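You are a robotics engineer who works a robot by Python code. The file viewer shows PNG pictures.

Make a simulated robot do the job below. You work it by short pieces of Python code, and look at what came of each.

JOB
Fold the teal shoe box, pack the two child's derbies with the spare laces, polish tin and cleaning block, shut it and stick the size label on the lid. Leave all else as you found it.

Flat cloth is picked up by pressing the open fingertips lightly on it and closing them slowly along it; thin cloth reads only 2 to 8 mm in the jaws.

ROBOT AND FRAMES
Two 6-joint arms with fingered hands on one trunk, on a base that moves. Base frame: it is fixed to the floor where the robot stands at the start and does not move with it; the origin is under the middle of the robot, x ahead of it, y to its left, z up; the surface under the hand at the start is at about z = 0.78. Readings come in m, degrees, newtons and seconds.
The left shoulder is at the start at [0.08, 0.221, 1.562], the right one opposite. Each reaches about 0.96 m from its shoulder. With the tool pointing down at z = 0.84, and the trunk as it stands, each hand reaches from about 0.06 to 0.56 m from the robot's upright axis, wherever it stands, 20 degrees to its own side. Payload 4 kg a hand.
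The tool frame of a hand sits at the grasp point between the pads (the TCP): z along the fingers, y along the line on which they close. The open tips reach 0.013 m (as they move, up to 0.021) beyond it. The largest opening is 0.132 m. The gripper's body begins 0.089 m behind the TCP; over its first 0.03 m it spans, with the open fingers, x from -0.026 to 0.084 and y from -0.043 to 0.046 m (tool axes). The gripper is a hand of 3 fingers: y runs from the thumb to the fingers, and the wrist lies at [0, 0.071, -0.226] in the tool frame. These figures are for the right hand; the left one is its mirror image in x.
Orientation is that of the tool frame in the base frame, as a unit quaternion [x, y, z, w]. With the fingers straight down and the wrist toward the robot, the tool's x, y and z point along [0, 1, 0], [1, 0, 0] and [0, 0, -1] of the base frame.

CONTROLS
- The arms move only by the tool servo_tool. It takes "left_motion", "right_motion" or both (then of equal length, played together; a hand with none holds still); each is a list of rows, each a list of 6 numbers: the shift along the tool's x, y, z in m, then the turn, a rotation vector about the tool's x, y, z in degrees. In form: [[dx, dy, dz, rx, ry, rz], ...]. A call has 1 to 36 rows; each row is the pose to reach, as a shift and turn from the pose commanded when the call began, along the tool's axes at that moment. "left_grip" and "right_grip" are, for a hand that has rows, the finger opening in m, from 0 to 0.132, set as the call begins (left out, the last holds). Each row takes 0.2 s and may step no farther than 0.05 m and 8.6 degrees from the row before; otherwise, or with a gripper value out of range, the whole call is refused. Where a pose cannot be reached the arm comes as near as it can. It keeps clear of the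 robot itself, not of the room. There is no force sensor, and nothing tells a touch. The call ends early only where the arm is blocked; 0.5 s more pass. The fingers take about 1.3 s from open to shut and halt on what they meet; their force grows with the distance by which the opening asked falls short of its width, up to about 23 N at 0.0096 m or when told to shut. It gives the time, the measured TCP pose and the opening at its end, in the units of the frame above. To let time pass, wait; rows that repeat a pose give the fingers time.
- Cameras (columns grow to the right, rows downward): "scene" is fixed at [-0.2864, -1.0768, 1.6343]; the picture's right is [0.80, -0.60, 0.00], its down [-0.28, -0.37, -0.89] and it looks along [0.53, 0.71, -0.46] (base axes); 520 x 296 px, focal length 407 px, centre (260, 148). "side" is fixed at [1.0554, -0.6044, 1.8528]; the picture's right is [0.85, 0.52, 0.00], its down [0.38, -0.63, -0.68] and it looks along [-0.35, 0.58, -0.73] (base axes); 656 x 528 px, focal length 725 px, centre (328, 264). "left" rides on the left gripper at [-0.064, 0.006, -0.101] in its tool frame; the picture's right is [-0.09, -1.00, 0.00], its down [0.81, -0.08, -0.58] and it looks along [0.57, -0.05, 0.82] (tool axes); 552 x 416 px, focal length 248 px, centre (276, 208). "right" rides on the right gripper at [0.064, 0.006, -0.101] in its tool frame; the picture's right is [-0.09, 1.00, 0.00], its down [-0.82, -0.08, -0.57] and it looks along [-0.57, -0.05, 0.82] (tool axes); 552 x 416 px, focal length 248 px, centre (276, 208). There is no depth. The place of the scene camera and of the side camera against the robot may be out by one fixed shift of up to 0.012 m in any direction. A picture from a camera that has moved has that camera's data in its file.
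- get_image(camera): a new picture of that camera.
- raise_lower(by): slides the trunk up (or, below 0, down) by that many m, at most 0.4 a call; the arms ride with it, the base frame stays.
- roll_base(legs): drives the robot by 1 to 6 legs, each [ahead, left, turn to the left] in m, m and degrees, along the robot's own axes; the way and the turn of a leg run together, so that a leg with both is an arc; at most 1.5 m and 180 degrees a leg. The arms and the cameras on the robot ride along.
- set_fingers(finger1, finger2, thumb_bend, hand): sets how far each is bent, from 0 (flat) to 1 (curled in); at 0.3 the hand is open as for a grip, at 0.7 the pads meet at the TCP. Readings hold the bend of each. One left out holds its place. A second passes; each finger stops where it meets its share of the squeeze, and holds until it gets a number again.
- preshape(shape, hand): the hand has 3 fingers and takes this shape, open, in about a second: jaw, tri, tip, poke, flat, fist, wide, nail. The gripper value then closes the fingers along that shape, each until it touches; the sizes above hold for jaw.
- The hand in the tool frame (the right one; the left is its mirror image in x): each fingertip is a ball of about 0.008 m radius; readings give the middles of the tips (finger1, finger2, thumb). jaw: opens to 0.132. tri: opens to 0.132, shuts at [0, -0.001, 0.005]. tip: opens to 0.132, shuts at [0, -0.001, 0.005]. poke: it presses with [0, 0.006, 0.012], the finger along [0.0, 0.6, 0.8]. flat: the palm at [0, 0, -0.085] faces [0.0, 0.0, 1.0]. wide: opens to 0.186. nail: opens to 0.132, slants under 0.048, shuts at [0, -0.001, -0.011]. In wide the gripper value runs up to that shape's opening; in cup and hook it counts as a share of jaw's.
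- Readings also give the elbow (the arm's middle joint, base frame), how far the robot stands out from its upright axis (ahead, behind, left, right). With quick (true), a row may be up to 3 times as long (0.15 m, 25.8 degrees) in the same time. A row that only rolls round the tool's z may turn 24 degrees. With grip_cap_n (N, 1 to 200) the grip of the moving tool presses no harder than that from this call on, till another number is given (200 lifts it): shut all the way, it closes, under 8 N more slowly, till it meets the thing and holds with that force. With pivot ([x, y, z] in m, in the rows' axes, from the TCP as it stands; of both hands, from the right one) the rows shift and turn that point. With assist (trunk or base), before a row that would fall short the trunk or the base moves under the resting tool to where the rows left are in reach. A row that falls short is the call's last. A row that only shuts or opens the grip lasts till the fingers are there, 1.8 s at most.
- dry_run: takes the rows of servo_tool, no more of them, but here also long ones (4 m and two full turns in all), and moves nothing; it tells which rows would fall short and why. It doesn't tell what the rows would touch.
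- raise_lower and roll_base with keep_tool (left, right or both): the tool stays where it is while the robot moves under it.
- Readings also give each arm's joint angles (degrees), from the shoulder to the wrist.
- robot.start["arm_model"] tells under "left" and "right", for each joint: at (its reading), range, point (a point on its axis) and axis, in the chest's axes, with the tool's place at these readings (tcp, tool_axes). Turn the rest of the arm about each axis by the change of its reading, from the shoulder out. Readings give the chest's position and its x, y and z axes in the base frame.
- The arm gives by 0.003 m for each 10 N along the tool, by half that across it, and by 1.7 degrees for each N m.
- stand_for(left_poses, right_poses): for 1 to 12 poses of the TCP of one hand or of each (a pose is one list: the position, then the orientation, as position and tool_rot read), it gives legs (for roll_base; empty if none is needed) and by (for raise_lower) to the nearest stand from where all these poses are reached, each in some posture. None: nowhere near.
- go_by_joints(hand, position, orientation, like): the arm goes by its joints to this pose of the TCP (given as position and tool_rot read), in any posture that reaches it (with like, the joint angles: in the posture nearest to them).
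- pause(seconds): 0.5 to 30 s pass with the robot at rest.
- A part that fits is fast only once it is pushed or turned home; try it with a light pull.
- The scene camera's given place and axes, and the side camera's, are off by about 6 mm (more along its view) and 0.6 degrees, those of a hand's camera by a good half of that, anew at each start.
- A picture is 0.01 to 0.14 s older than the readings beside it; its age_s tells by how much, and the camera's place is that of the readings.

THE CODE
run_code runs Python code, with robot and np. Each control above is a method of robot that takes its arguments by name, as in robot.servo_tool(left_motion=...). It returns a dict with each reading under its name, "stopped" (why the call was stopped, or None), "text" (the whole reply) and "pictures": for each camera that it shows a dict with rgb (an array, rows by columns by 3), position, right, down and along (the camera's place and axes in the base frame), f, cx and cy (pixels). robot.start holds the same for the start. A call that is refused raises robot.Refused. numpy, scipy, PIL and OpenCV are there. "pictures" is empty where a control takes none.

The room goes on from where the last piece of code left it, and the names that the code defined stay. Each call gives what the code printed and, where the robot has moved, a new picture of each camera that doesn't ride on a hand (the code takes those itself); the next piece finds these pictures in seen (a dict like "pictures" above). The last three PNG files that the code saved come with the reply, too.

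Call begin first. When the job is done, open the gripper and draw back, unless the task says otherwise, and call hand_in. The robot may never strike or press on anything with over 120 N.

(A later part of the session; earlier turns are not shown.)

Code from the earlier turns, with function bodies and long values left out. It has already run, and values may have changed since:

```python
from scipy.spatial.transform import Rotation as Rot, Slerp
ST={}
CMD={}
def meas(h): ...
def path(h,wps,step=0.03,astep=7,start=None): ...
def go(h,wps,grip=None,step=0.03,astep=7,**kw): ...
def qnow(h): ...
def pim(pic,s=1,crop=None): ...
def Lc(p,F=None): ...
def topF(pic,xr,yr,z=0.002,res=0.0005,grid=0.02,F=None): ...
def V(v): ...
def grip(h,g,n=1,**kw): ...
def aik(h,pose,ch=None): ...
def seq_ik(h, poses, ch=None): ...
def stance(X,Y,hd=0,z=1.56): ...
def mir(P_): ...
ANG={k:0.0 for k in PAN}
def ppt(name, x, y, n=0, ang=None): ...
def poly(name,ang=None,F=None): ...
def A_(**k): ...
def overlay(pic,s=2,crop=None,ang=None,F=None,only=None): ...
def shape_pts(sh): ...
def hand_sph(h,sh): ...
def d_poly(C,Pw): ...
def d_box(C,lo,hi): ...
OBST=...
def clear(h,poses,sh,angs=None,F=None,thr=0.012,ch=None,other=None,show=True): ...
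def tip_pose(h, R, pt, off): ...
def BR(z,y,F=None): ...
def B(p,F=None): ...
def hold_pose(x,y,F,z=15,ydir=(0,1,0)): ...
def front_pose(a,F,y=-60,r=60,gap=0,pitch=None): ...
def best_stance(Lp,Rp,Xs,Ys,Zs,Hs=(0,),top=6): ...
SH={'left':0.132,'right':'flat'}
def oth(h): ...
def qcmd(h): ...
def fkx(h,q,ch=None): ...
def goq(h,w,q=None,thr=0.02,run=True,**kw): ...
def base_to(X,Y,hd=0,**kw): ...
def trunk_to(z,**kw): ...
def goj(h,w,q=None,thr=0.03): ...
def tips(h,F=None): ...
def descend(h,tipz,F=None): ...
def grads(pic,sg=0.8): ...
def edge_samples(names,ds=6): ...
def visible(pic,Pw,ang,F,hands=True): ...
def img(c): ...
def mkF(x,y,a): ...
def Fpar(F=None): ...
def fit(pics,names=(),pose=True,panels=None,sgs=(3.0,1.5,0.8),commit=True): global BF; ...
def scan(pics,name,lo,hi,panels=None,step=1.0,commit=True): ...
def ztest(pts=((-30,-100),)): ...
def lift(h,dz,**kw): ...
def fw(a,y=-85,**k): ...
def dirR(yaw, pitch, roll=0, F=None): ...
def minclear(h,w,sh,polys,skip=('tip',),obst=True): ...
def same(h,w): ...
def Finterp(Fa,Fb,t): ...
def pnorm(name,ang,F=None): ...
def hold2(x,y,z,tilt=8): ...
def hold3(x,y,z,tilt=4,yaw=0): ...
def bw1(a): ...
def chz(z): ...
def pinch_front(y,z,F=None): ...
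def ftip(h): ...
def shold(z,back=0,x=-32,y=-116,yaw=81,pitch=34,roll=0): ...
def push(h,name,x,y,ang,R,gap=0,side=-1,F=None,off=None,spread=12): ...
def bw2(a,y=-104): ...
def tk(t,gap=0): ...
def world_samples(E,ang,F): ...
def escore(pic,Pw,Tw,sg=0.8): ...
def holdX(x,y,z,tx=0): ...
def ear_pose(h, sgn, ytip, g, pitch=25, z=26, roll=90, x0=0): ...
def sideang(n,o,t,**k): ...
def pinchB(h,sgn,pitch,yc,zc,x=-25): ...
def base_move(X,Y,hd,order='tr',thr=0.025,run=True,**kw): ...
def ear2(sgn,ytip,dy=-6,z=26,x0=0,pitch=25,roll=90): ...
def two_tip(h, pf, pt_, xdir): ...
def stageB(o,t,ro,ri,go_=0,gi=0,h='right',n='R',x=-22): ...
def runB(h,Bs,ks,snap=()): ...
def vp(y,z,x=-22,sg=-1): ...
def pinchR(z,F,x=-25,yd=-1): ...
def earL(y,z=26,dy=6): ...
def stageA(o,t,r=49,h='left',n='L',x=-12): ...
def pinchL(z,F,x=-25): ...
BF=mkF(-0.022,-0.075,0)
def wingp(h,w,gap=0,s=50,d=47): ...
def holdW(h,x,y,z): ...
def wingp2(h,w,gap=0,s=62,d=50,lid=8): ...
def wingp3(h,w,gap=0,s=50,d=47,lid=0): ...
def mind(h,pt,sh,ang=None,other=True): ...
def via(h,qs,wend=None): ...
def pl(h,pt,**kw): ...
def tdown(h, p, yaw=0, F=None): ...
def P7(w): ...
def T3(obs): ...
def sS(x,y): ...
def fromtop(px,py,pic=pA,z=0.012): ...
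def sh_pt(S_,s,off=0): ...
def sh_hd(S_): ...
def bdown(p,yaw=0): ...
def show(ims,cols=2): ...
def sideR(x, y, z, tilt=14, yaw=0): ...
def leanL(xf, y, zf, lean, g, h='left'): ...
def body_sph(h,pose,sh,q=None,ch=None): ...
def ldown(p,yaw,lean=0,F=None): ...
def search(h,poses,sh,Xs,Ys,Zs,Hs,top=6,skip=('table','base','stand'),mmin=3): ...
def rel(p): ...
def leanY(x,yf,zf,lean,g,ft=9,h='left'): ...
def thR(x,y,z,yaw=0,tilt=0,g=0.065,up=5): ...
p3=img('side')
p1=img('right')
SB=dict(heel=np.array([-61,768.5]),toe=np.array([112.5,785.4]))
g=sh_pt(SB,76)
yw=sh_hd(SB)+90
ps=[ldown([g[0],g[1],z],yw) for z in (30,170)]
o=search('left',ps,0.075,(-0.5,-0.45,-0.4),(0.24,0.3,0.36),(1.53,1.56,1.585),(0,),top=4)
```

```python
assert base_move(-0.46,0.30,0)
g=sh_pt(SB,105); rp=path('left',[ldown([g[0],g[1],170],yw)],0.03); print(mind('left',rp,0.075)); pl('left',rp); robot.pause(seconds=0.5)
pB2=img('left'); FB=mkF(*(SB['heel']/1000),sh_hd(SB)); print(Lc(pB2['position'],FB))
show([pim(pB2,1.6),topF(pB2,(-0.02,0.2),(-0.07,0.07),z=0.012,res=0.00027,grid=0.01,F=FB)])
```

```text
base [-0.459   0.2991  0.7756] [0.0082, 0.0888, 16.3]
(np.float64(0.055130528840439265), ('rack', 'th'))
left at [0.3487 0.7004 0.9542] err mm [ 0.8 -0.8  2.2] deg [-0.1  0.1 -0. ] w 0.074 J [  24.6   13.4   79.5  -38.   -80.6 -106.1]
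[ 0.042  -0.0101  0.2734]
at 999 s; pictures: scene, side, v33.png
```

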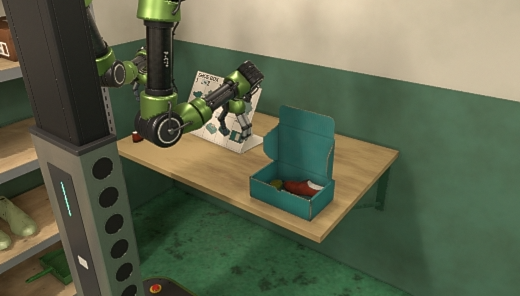

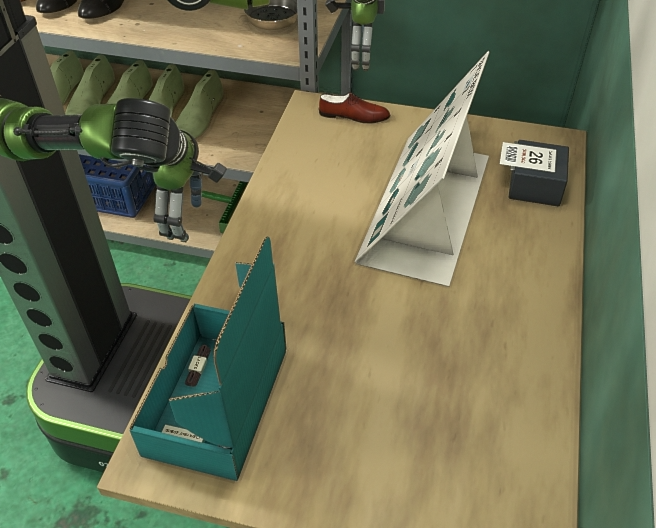

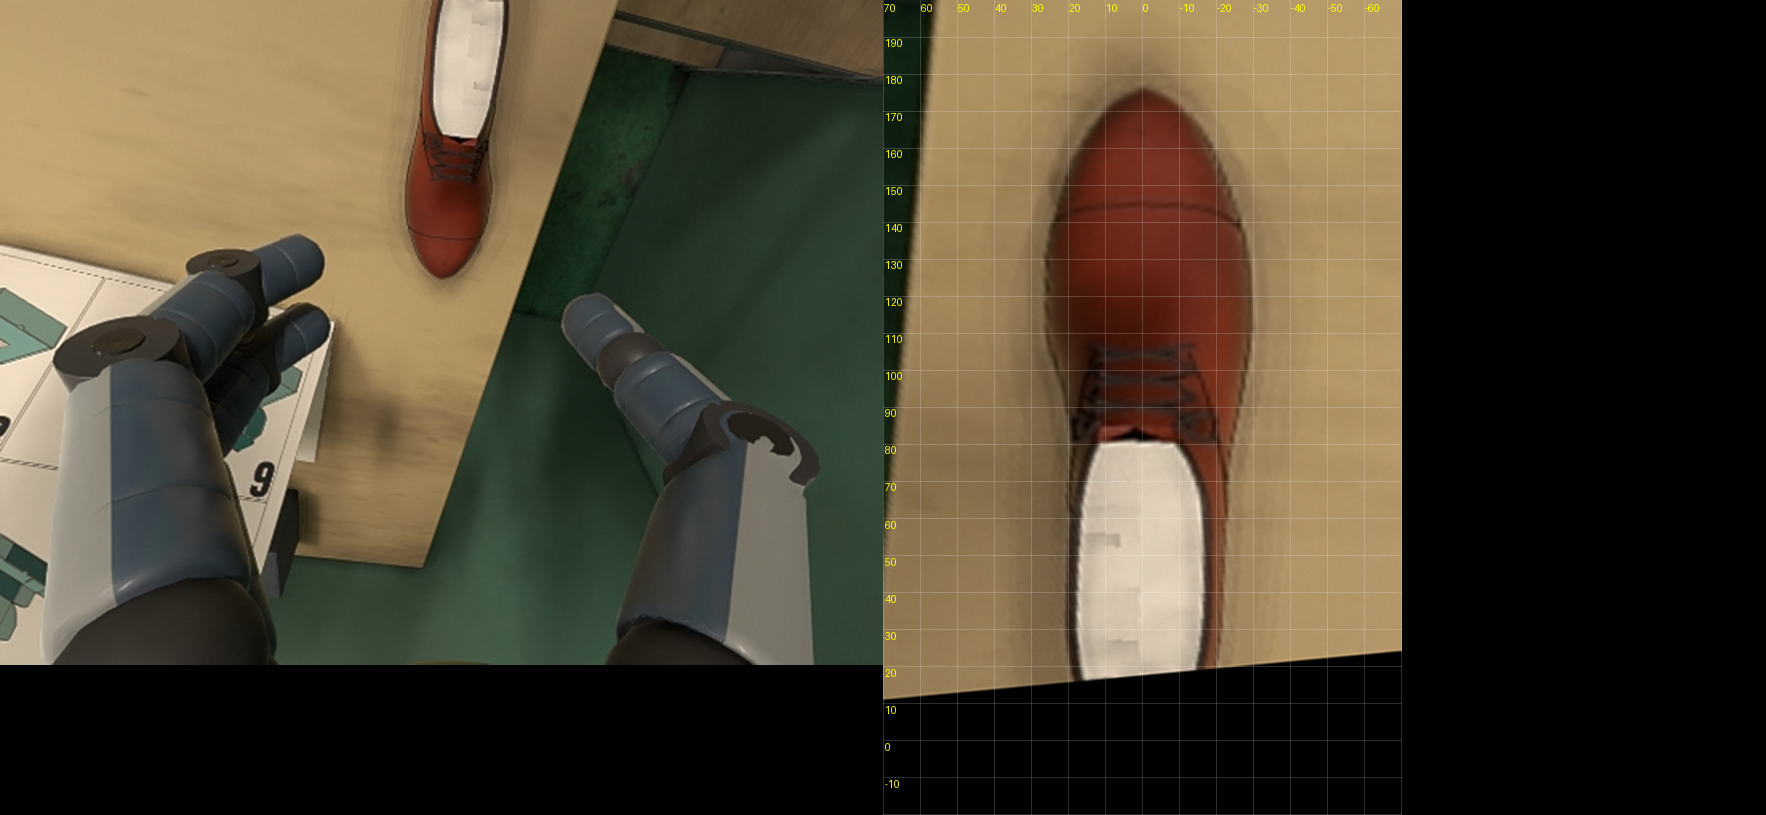

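```python
g=sh_pt(SB,76,-1.5)
go('left',[ldown([g[0],g[1],120],yw),ldown([g[0],g[1],31.5],yw)],step=0.015)
p1=img('left'); print(Lc(meas('left')[0],FB))
show([pim(p1,1.4),topF(p1,(-0.02,0.2),(-0.07,0.07),z=0.012,res=0.0004,grid=0.01,F=FB)])
```

```text
left at [0.321  0.6843 0.8141] err mm [-0.7 -4.3  0.6] deg [-0.1  0.1 -0. ] w 0.074 J [ 25.5  15.2  52.5 -43.7 -60.9 -89.5]
[ 0.0737 -0.0052  0.0321]
at 1001 s; pictures: scene, side, v34.png
```

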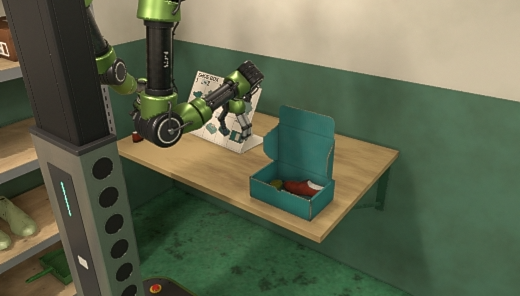

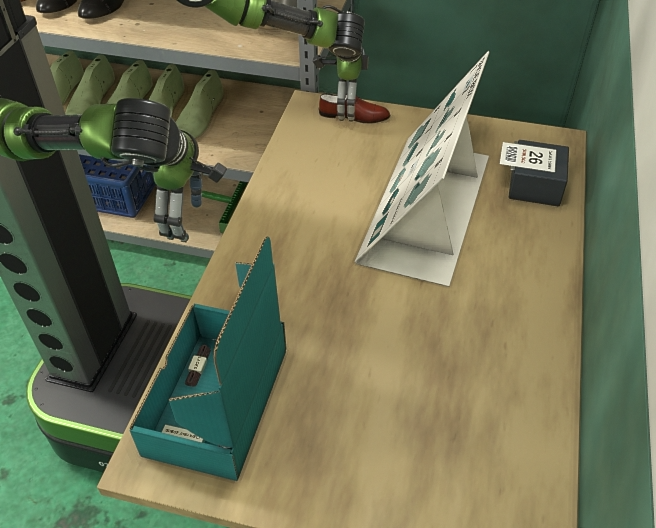

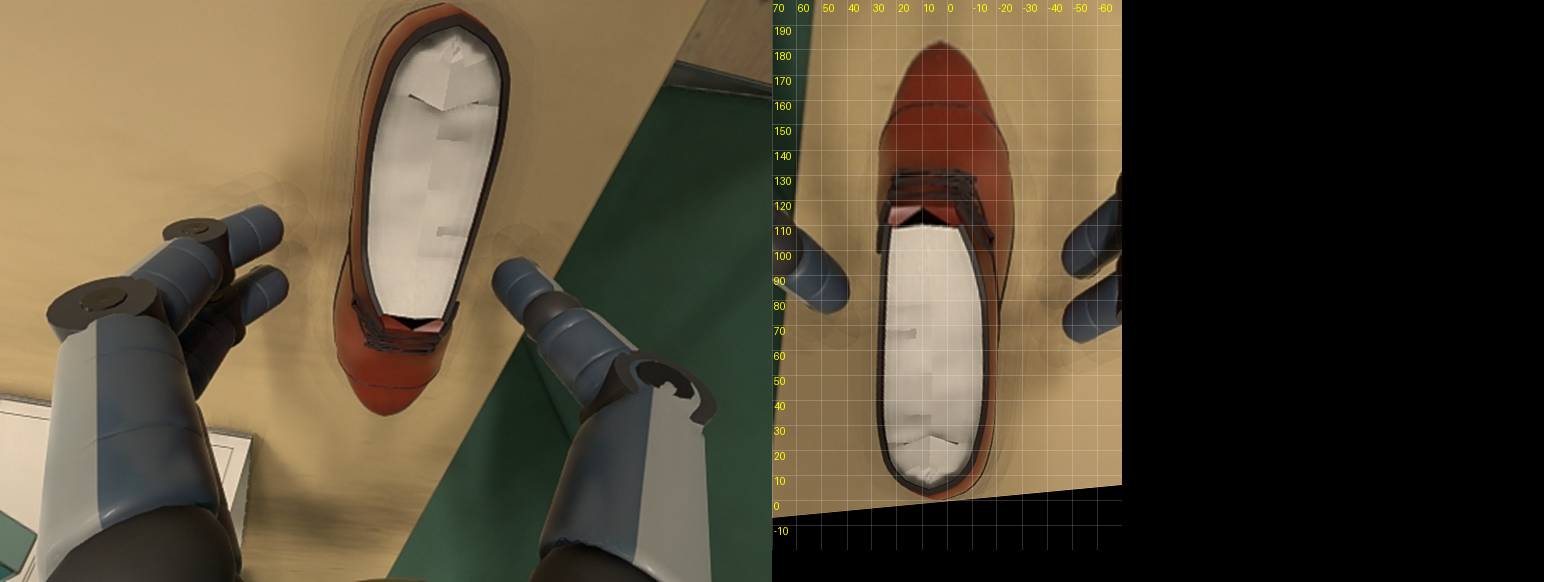

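```python
go('left',[(CMD['left'][0]+FB['R'].apply([0.001,0.004,0]),None)]); print(Lc(meas('left')[0],FB))
grip('left',0.0,n=2,grip_cap_n=14)
print(ST['left_width'],tips('left',FB).round(1)); gB=Lc(meas('left')[0],FB)*1000; print(gB)
assert ST['left_width']>0.025
SH['left']=0.036
p0=img('left')
go('left',[(CMD['left'][0]+[0,0,0.02],None)],step=0.005)
p1=img('left')
go('left',[(CMD['left'][0]+[0,0,0.10]+V([-0.03,-0.04,0]),None)],step=0.02); robot.pause(seconds=0.5)
p2=img('left')
show([pim(p0,1.1),pim(p1,1.1),pim(p2,1.1)],3)
```

```text
left at [0.3215 0.6899 0.8143] err mm [ 0.4 -2.8  0.8] deg [-0.1 -0.  -0. ] w 0.074 J [ 26.   15.8  51.7 -43.9 -60.3 -89.7]
[ 0.0763 -0.0002  0.0323]
0.0361 [[ 63.9 -25.1  27.4]
 [ 88.  -26.5  27.5]
 [ 76.6  27.   28. ]]
[75.9232 -0.081  32.3   ]
left at [0.3196 0.6896 0.8335] err mm [-1.5 -3.1  0. ] deg [-0.1  0.1 -0. ] w 0.0364 J [ 26.1  13.9  58.  -42.2 -63.5 -93.2]
left at [0.3042 0.6436 0.9349] err mm [ 0.1 -2.1  1.4] deg [ 0.1  0.  -0. ] w 0.0364 J [  22.8    2.4   89.9  -38.5  -81.1 -104.3]
at 1008 s; pictures: scene, side, v35.png
```

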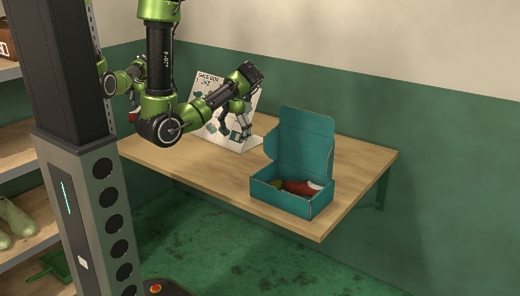

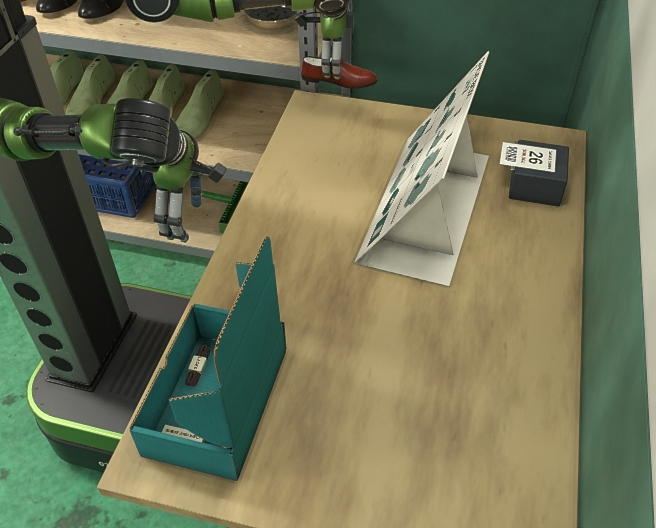

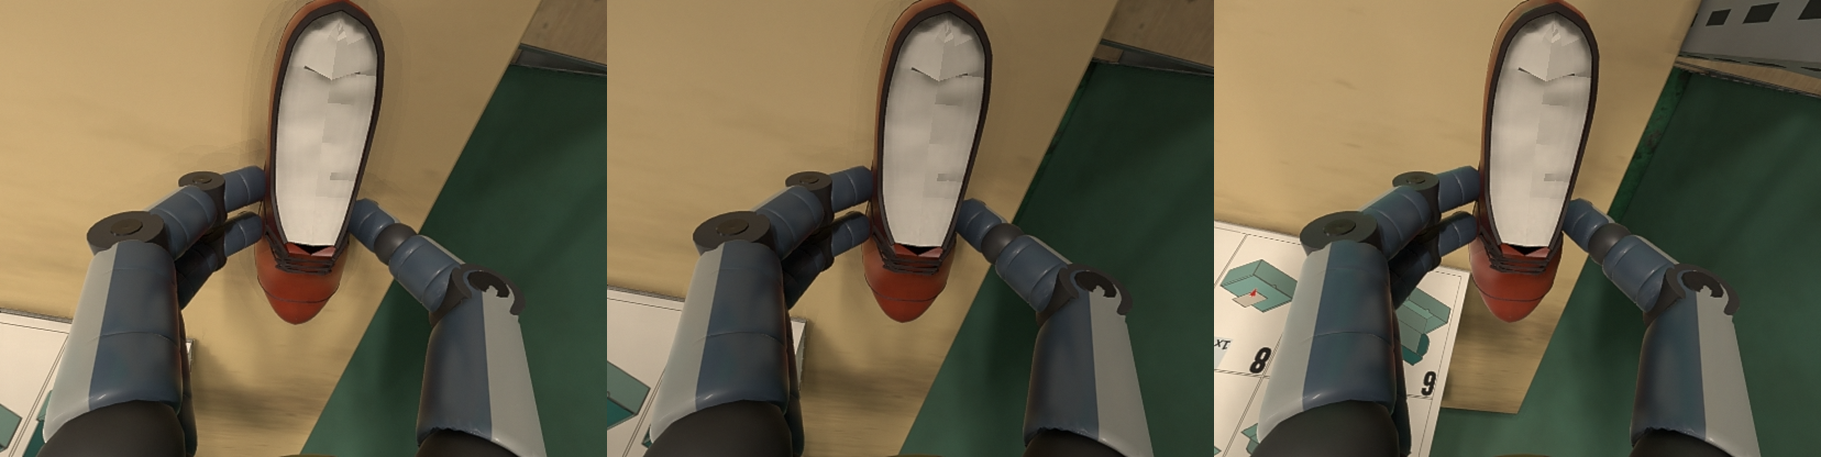

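```python
pt=via('right',[[50,-13,120,32,-92,100]]); print(mind('right',pt,0.065)); pl('right',pt,chk=False)
rp=path('left',[ldown([-70,600,190],70)],0.025); print(mind('left',rp,0.036)); pl('left',rp)
assert base_move(-0.48,0.04,0)
print(Lc(meas('left')[0]))
ps=[ldown([-95,220,200],45),bdown([-90,60,190],8),bdown([-20,33,135],1.5),bdown([-14.5,33,75],1.5)]
rp=path('left',ps,0.02,5); print(seq_ik('left',rp)[0]); clear('left',rp,0.036,thr=0.02,other=(CMD['right'],0.065))
def shoe_clear(poses,toe=99,heel=76):
    P=np.array([[s,y,z] for s in np.linspace(-heel,toe,8) for y in (-28,28) for z in (32,-15)])/1000
    d={n:min(d_poly(w[0]+w[1].apply(P),poly(n)).min() for w in poses) for n in ('wL','wR','lid','outL','front')}; print({k:round(v*1000) for k,v in d.items()})
shoe_clear(rp)
```

```text
(np.float64(0.06178929061366047), ('wL', 'thtip'))
right at [ 0.4451 -0.2546  1.0198] err mm [-1.1 -2.7  1.9] deg [ 0.1  0.2 -0.1] w 0.0653 J [ 51.5 -13.  120.2  32.5 -92.9  99. ]
(np.float64(0.08030000000000007), ('shoes', 'thtip'))
left at [0.2916 0.495  0.9736] err mm [-0.2 -2.1  1.6] deg [ 0.   0.1 -0. ] w 0.0363 J [   3.4  -15.   113.7  -36.9  -82.7 -113.1]
base [-0.479   0.0417  0.7755] [0.0589, -0.1537, 16.4]
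[-0.0891  0.3438  0.1933]
20.722032171024807
left near: front-f1 14@27, front-f2 15@27, wL-cam 18@27
{'wL': 17, 'wR': 63, 'lid': 64, 'outL': 17, 'front': 32}
at 1015 s; pictures: scene, side
```

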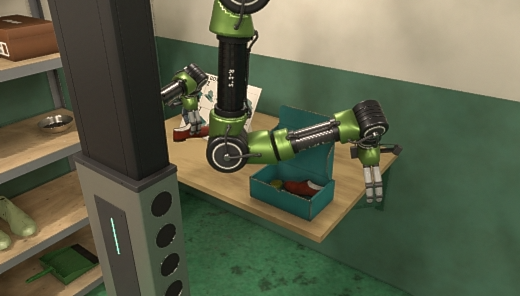

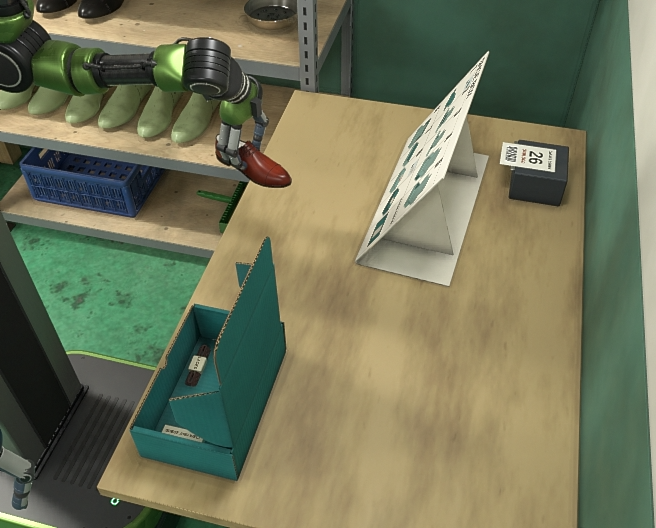

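```python
ps=[ldown([-100,250,200],28),bdown([-95,140,195],5),bdown([-85,50,185],3),bdown([-20,31,135],1.5),bdown([-14.5,32,75],1.5)]
rp=path('left',ps,0.02,5); print(seq_ik('left',rp)[0]); clear('left',rp,0.036,thr=0.02,other=(CMD['right'],0.065)); shoe_clear(rp[:-7])
pl('left',rp)
pl('left',path('left',[bdown([-14.5,32,52],1.5)],0.006))
p1=img('left'); p3=img('side'); print(Lc(meas('left')[0],BF))
show([pim(p1,1.5),pim(p3,4,(110,270,290,490))]); show([topF(p1,(-0.1,0.1),(-0.14,0.14),z=0.030,res=0.0004,F=BF),topF(p1,(-0.1,0.1),(-0.14,0.14),z=0.015,res=0.0004,F=BF)])
```

```text
17.319707225632214
left near: front-f1 14@32, front-f2 15@32, wL-cam 19@32
{'wL': 41, 'wR': 83, 'lid': 104, 'outL': 49, 'front': 49}
left at [ 0.5192 -0.1077  0.8562] err mm [ 0.9  1.1 -0.8] deg [-0.2  0.1  0.4] w 0.0364 J [ -45.9   10.1   67.1  -36.1  -53.5 -116.5]
left at [ 0.5191 -0.1091  0.8338] err mm [ 0.8 -0.3 -0.2] deg [-0.1  0.1  0.4] w 0.0364 J [ -45.9   11.5   61.4  -38.2  -50.1 -113.2]
[-0.0138  0.0315  0.0518]
at 1024 s; pictures: scene, side, v36.png, v37.png
```

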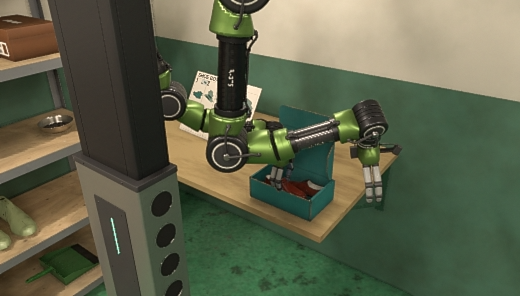

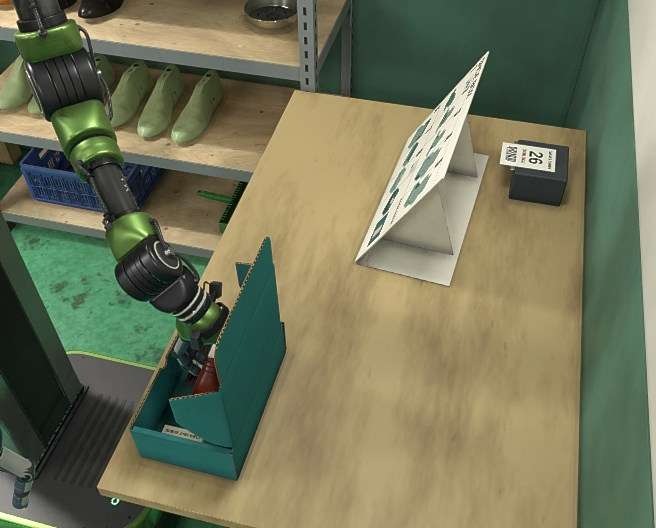

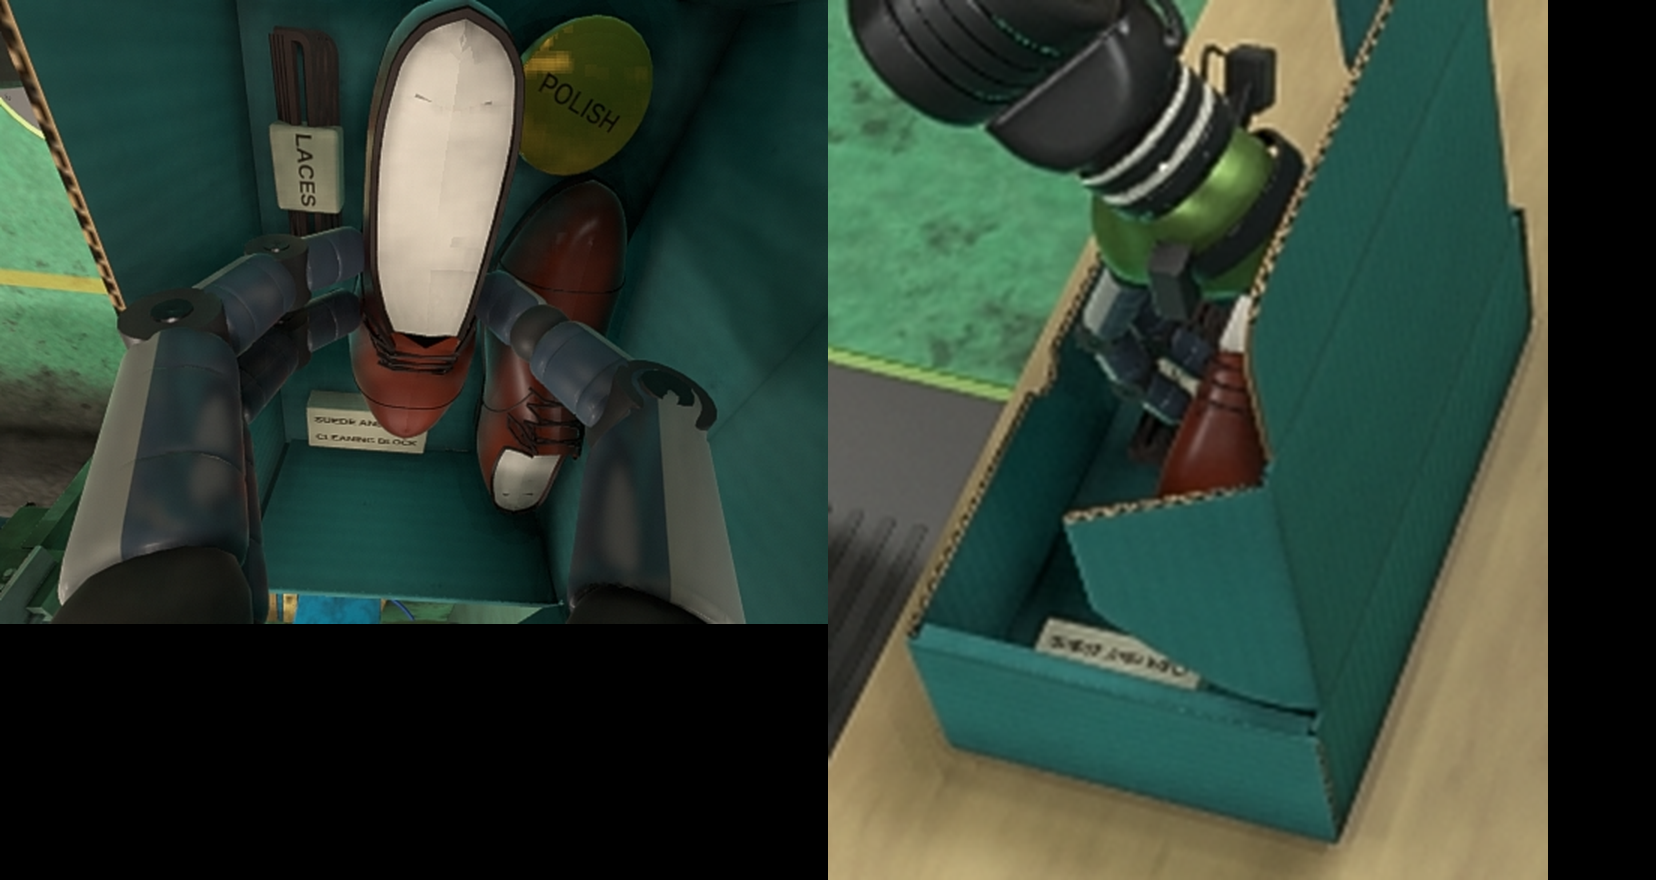

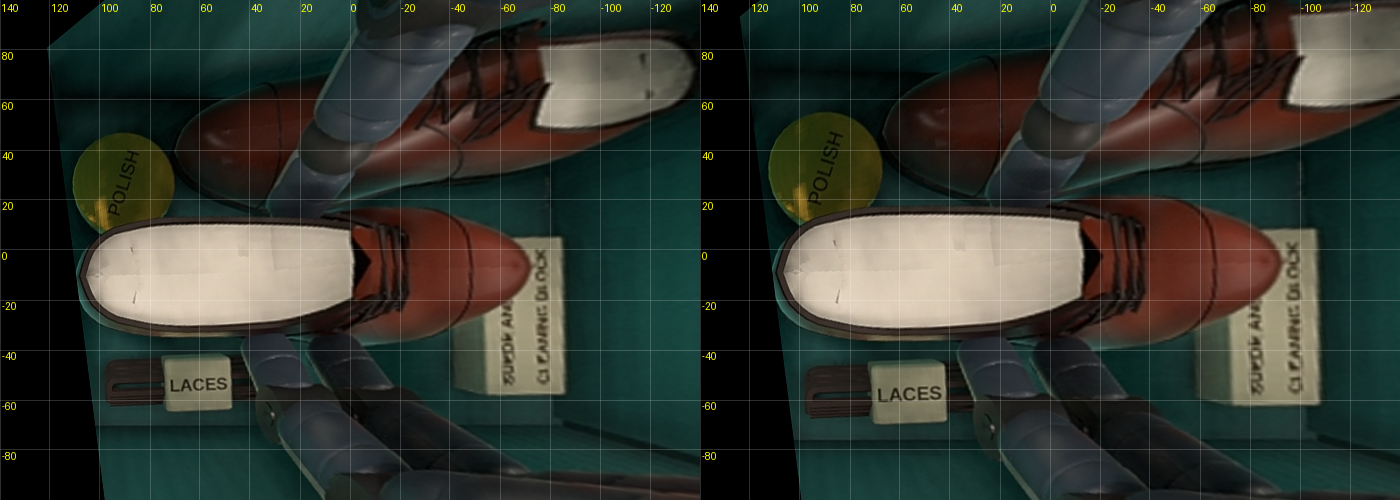

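```python
pl('left',path('left',[bdown([-14.5,32,34.5],1.5)],0.004)); print(Lc(meas('left')[0],BF),tips('left').round(1))
grip('left',0.046,n=2); SH['left']=0.046
p0=img('left')
go('left',[bdown([-14,32,50],1.5),bdown([-14,32,85],1.5),bdown([-22,35,140],1.5)],step=0.01)
grip('left',0.11,n=2); SH['left']=0.11
go('left',[bdown([-25,40,190],3)],step=0.02)
p1=img('left'); p3=img('side'); fit([p3],('lid',),sgs=(1.5,0.8))
show([pim(p0,1.3),pim(p1,1.3)]); show([topF(p1,(-0.1,0.1),(-0.14,0.14),z=0.015,res=0.0004,F=BF),overlay(p3,3,(100,220,320,500))])
```

```text
left at [ 0.5185 -0.1075  0.8163] err mm [ 0.2  1.3 -0.2] deg [-0.2 -0.   0.4] w 0.0365 J [ -45.9   12.9   56.4  -40.2  -47.2 -110.1]
[-0.014   0.0332  0.0343] [[-38.2  43.7  29.6]
 [-39.1  20.9  29.5]
 [ 13.2  33.3  30. ]]
left at [ 0.5101 -0.1054  0.9215] err mm [-0.2  2.6 -0.5] deg [-0.3 -0.1 -0. ] w 0.0457 J [ -46.1    6.    83.6  -31.7  -63.6 -124.8]
left at [ 0.5071 -0.1031  0.971 ] err mm [ 1.1  0.9 -1. ] deg [-0.2  0.1  0.2] w 0.1107 J [ -46.2    5.2   92.7  -30.7  -71.8 -127.9]
pose [-16.9718 -77.8302  -0.7102] {'lid': np.float64(2.0)}
at 1032 s; pictures: scene, side, v38.png, v39.png
```

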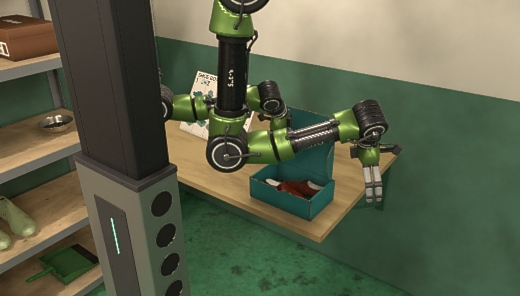

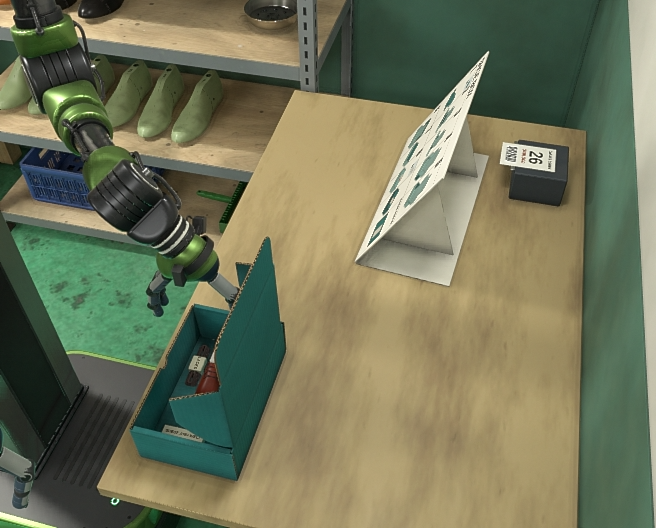

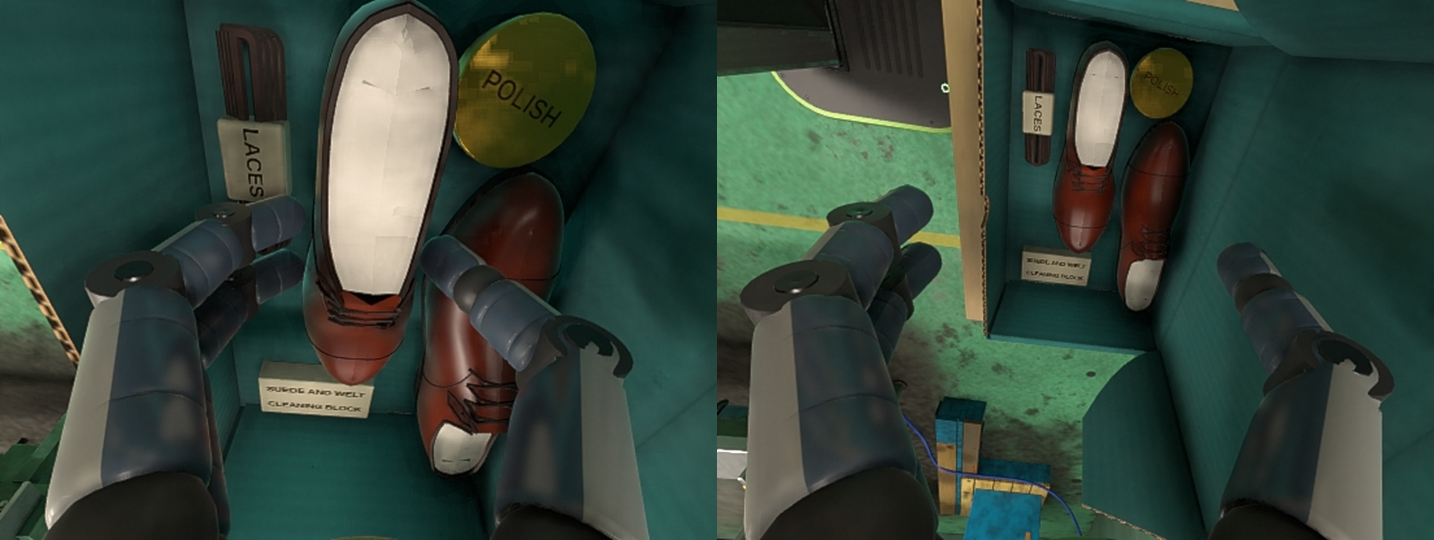

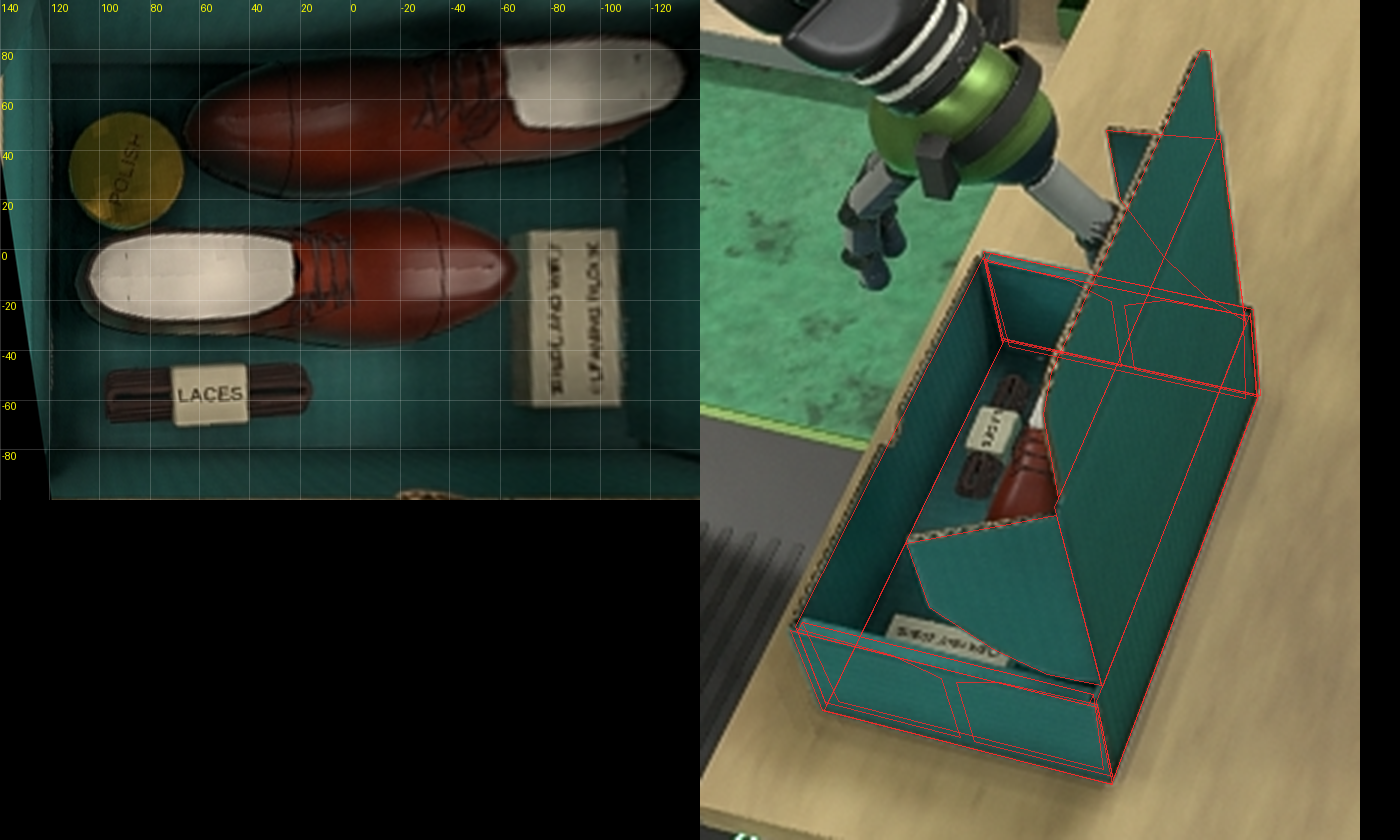

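```python
OBST.pop('shoes')
GS=0.02
def sup(s_up,p,l,gap=0,Y=10):
    R=BR([np.cos(np.radians(p)),0,np.sin(np.radians(p))],[0,1,0])
    e=9.5+gap+24*max(0,np.sin(np.radians(p-l)))
    return tip_pose('left',R,B(ppt('lid',163.5+s_up,Y,e,A_(lid=l))*1000),np.array([-0.012,GS/2+0.007,0.005]))
def tk(phi,l,gap=0,d=60,Y=0,tilt=None,yaw=90):
    t=np.interp(phi+l,[15,60,125],[0,10,28]) if tilt is None else tilt
    c,s=np.cos(np.radians(yaw)),np.sin(np.radians(yaw))
    R=Rot.from_rotvec(BF['R'].apply([0,-1,0])*np.radians(t))*BR([0,0,-1],[-c,-s,0])
    return push('right','tuck',322.5+d,Y,A_(lid=l,tuck=phi),R,gap=gap,off=np.array([0,0.012,0.005]))
print(ppt('lid',163.5+145,0,9.5,A_(lid=15)))
PH=[0,15,30,45,60,70,80,90,100,108]
def st1(phi,l=14): return sup(np.interp(phi,[65,108],[145,131]),np.interp(phi,[65,108],[8,27]),l), tk(phi,l)
Lp=[st1(a)[0] for a in PH]; Rp=[st1(a)[1] for a in PH]
for a,l_,r_ in zip(PH,Lp,Rp): print(a,(Lc(l_[0],BF)*1000).round(),(Lc(r_[0],BF)*1000).round())
o=best_stance([Lp[0],Lp[-1]],[Rp[0],Rp[4],Rp[-1]],(-0.66,-0.6,-0.54,-0.48,-0.42),(-0.3,-0.2,-0.1,0),(1.44,1.5,1.55,1.585),top=8)
```

```text
[0.0343 0.     0.2211]
0 [ 33.  -7. 209.] [ 48.  12. 306.]
15 [ 33.  -7. 209.] [ 30.  12. 305.]
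30 [ 33.  -7. 209.] [ 14.  12. 299.]
45 [ 33.  -7. 209.] [ -1.  12. 288.]
60 [ 33.  -7. 209.] [-12.  12. 274.]
70 [ 34.  -7. 208.] [-17.  12. 262.]
80 [ 36.  -7. 204.] [-20.  12. 250.]
90 [ 36.  -7. 201.] [-20.  12. 238.]
100 [ 36.  -7. 197.] [-18.  12. 226.]
108 [ 36.  -7. 194.] [-16.  12. 219.]
[35.1  38.   35.1  -0.6  -0.3   1.44  0.  ]
[33.   33.   35.3  -0.54 -0.3   1.5   0.  ]
[31.3  31.9  31.3  -0.48 -0.3   1.5   0.  ]
[28.5  39.8  28.5  -0.54 -0.3   1.44  0.  ]
[27.6  27.6  28.7  -0.42 -0.3   1.5   0.  ]
[26.9  29.7  26.9  -0.42 -0.2   1.55  0.  ]
[25.1  25.1  30.3  -0.66 -0.2   1.44  0.  ]
[24.7  34.5  24.7  -0.54 -0.2   1.5   0.  ]
at 1032 s; pictures: none, as the robot has not moved
```

```python
ch=stance(-0.54,-0.27,0,1.50)
AN=[A_(lid=14,tuck=a) for a in PH]
for h,P,O in (('left',Lp,Rp),('right',Rp,Lp)):
    m,qs=seq_ik(h,P,ch); print(h,m); print(qs[[0,4,-1]].round()); clear(h,P,GS,angs=AN,thr=0.03,ch=ch,other=(O,GS))
print([a.round() for a in aik('left',Lp[0],ch)],[a.round() for a in aik('right',Rp[0],ch)],qnow('left'),qnow('right'))
wL0=(Lp[0][0]+V([-0.12,0,-0.01]),Lp[0][1]); print([a.round() for a in aik('left',wL0,ch)])
for w in (tk(0,2,gap=15),(tk(0,2,gap=15)[0]+V([0,0,0.06]),Rp[0][1]),(tk(0,2,gap=15)[0]+V([0,-0.2,0.0]),Rp[0][1])): print([a.round() for a in aik('right',w,ch)])
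```

```text
left 32.79199291702889
[[  9. -12.  79. 115. -56. -37.]
 [  9. -12.  79. 115. -56. -37.]
 [  8.   2.  46. 131. -78. -71.]]
left near: lid-f2tip 1@9, lid-f1tip 1@0, lid-thtip 2@6, tuck-f1 6@9, lid-f2 6@9, lid-f1 6@0, tuck-f1tip 8@4, lid-th 10@6, front-wrist 10@9, other-f1 13@9, front-palm 15@9, tuck-th 18@9, tuck-thtip 19@0, other-f1tip 25@9, other-cam 27@6, tuck-f2 30@9, table-wrist 30@9
right 31.78458468829899
[[-36.  41.  68.  31. -83. 130.]
 [-43.  25.  88.  20. -76. 131.]
 [-48.  17.  88.  11. -59. 126.]]
right near: tuck-f2tip -0@0, tuck-f1tip 0@9, tuck-f2 1@0, tuck-thtip 2@8, tuck-f1 5@9, tuck-th 9@8, other-thtip 13@9, other-th 20@9, other-f1tip 24@9, other-f2 27@6, other-f2tip 28@6
[array([  9., -12.,  79., -65.,  56., 143.]), array([  9., -12.,  79., 115., -56., -37.])] [array([ -36.,   41.,   68., -149.,   83.,  -50.]), array([-36.,  41.,  68.,  31., -83., 130.])] [ -46.2    5.2   92.7  -30.7  -71.8 -127.9] [ 51.4 -13.1 120.1  32.5 -92.7  99. ]
[array([ 16., -27.,  88., -67.,  65., 139.]), array([ 16., -27.,  88., 113., -65., -41.])]
[array([ -33.,   51.,   48., -147.,   77.,  -58.]), array([-33.,  51.,  48.,  33., -77., 122.])]
[array([ -33.,   53.,   55., -147.,   84.,  -53.]), array([-33.,  53.,  55.,  33., -84., 127.])]
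[array([ -16.,   35.,   78., -142.,   98.,  -63.]), array([-16.,  35.,  78.,  38., -98., 117.])]
at 1032 s; pictures: none, as the robot has not moved
```

```python
def st1(phi,l=14): return sup(np.interp(phi,[65,108],[145,130]),np.interp(phi,[65,108],[8,24]),l), tk(phi,l)
grip('left',GS); SH['left']=GS; grip('right',GS); SH['right']=GS
go('left',[bdown([-100,70,230],15),ldown([-110,200,260],45)],step=0.03)
assert base_move(-0.76,-0.27,0)
trunk_to(1.49)
chT=stance(-0.56,-0.27,0,1.49)
wL0=sup(145,8,14,gap=35); wR0=(tk(0,2,gap=15)[0]+V([-0.03,-0.2,0.02]),Rp[0][1])
qL=[a for a in aik('left',wL0,chT) if a[4]<0][0]; qR=[a for a in aik('right',wR0,chT) if a[4]<0][0]; print(qL.round(),qR.round())
print([a.round() for a in aik('right',(tk(0,2,gap=15)[0]+V([0,0,0.05]),Rp[0][1]),chT)])
ptl=via('left',[qL]); ptr=via('right',[qR]); print(mind('left',ptl,GS),len(ptl),mind('right',ptr,GS),len(ptr))
```

```text
left at [0.3683 0.1055 1.0415] err mm [-2.4  2.6 -0.5] deg [-0.  -0.1  0.3] w 0.0194 J [ -24.8  -17.3  126.7  -37.3  -92.8 -116.8]
base [-0.7556 -0.2734  0.7762] [-0.1079, -0.5364, 16.4]
trunk 1.4896 None
[  9. -14.  81. 114. -57. -37.] [ -16.   35.   83.   39. -102.  121.]
[array([ -32.,   57.,   47., -147.,   82.,  -56.]), array([-32.,  57.,  47.,  33., -82., 124.])]
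(0.1, None) 33 (0.1, None) 19
at 1044 s; pictures: scene, side
```

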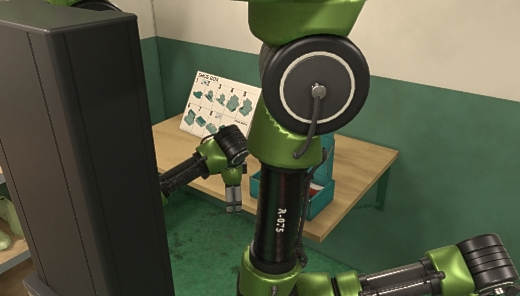

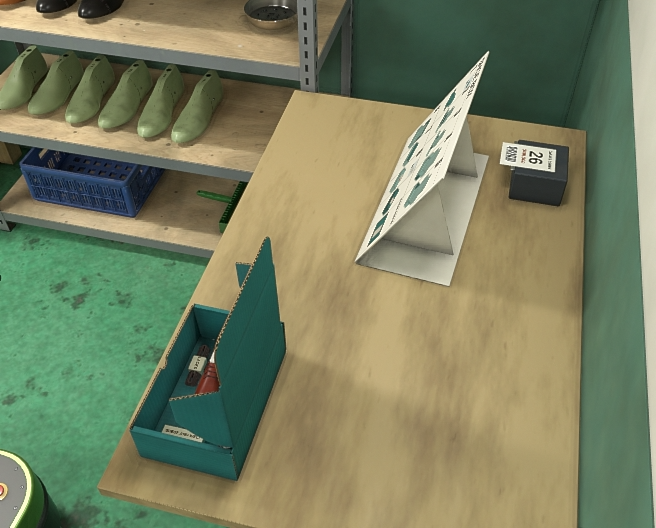

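```python
pl('right',ptr,chk=False)
for i in range(0,len(ptl),12): pl('left',ptl[i:i+12],chk=False,quiet=i+12<len(ptl))
assert base_move(-0.56,-0.27,0,thr=0.02)
print(Lc(meas('left')[0],BF),Lc(meas('right')[0],BF))
p3=img('side'); p1=img('left')
show([overlay(p3,2.5,(30,180,380,500)),overlay(p1,1.5)])
```

```text
right at [ 0.4875 -0.3582  1.1075] err mm [-0.7  0.4 -2.1] deg [-0.1 -0.2 -0. ] w 0.0198 J [ -15.7   34.3   84.8   39.  -102.3  120.7]
left at [ 0.3583 -0.2048  0.9797] err mm [-0.9  1.8 -2.2] deg [-0.   0.2 -0.2] w 0.0194 J [  9.  -14.7  82.1 114.  -56.9 -37.3]
base [-0.5635 -0.2698  0.7068] [0.0729, -0.4788, 16.5]
[-0.0046 -0.0128  0.1993] [ 0.0756 -0.1954  0.3271]
at 1061 s; pictures: scene, side, v40.png
```

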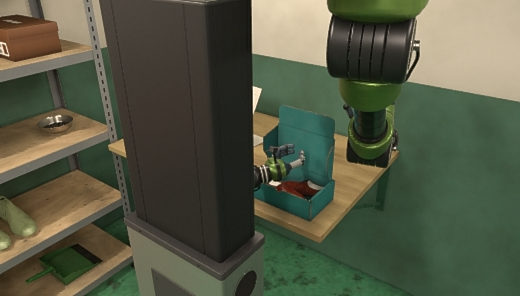

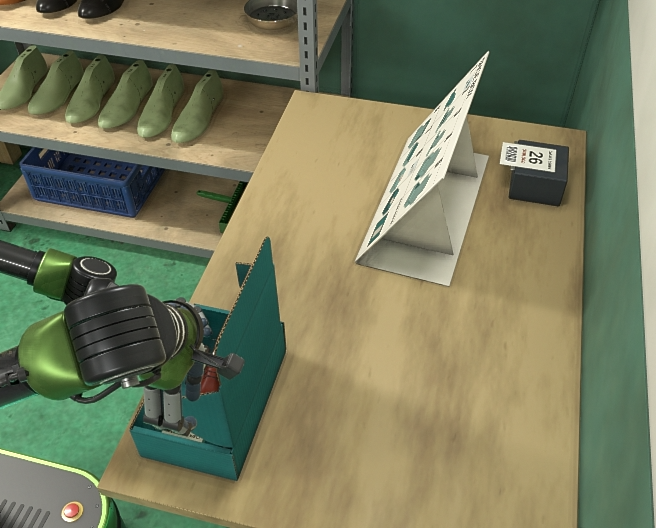

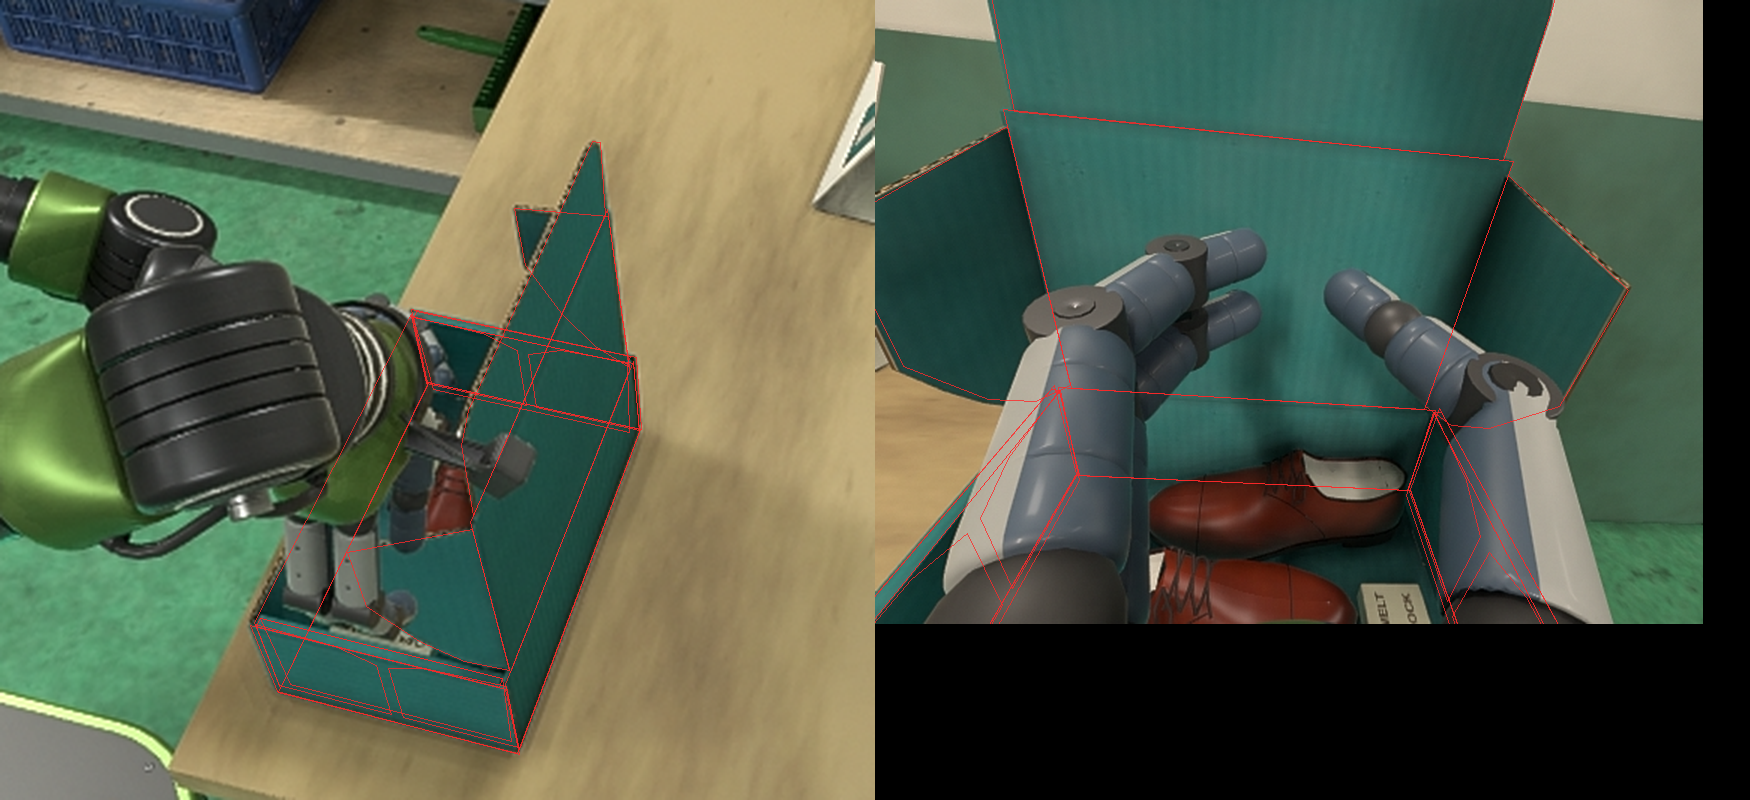

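```python
pl('left',path('left',[sup(145,8,14)],0.01))
w1=tk(-3,2,gap=14,Y=5); w0=(w1[0]+V([0.005,-0.2,0.01]),w1[1])
rp=path('right',[w0,w1],0.02); clear('right',rp,GS,thr=0.03,other=(CMD['left'],GS)); pl('right',rp)
rp=path('right',[tk(0,2,Y=5),tk(0,8,Y=5),tk(0,14,Y=5)],0.006)+[tk(a,14,Y=5) for a in range(5,31,5)]
pl('right',rp)
ANG.update(lid=14,tuck=30)
p3=img('side'); p1=img('left'); print(tips('left').round(1))
show([overlay(p3,2.5,(30,180,380,500)),overlay(p1,1.5)])
```

```text
left at [ 0.5771 -0.1323  0.9899] err mm [ 2.   0.5 -1.4] deg [0.  0.3 0.2] w 0.0194 J [  8.2 -10.4  80.2 113.7 -54.3 -35.3]
right near: tuck-f2 12@13, tuck-f2tip 13@13, tuck-th 24@13, tuck-thtip 25@13
right at [ 0.6455 -0.0882  1.0859] err mm [ 2.2 -0.4 -2.9] deg [ 0.  -0.1 -0.1] w 0.0198 J [-32.2  57.8  37.2  34.3 -73.8 118.9]
right at [ 0.5527 -0.1142  1.0817] err mm [3.3 1.1 0.9] deg [-0.1 -0.2 -0.1] w 0.0204 J [-38.6  36.2  76.6  26.6 -81.8 130. ]
[[ 34.7  10.9 220.8]
 [ 37.5  11.8 198.3]
 [ 35.6 -26.  209. ]]
at 1070 s; pictures: scene, side, v41.png
```

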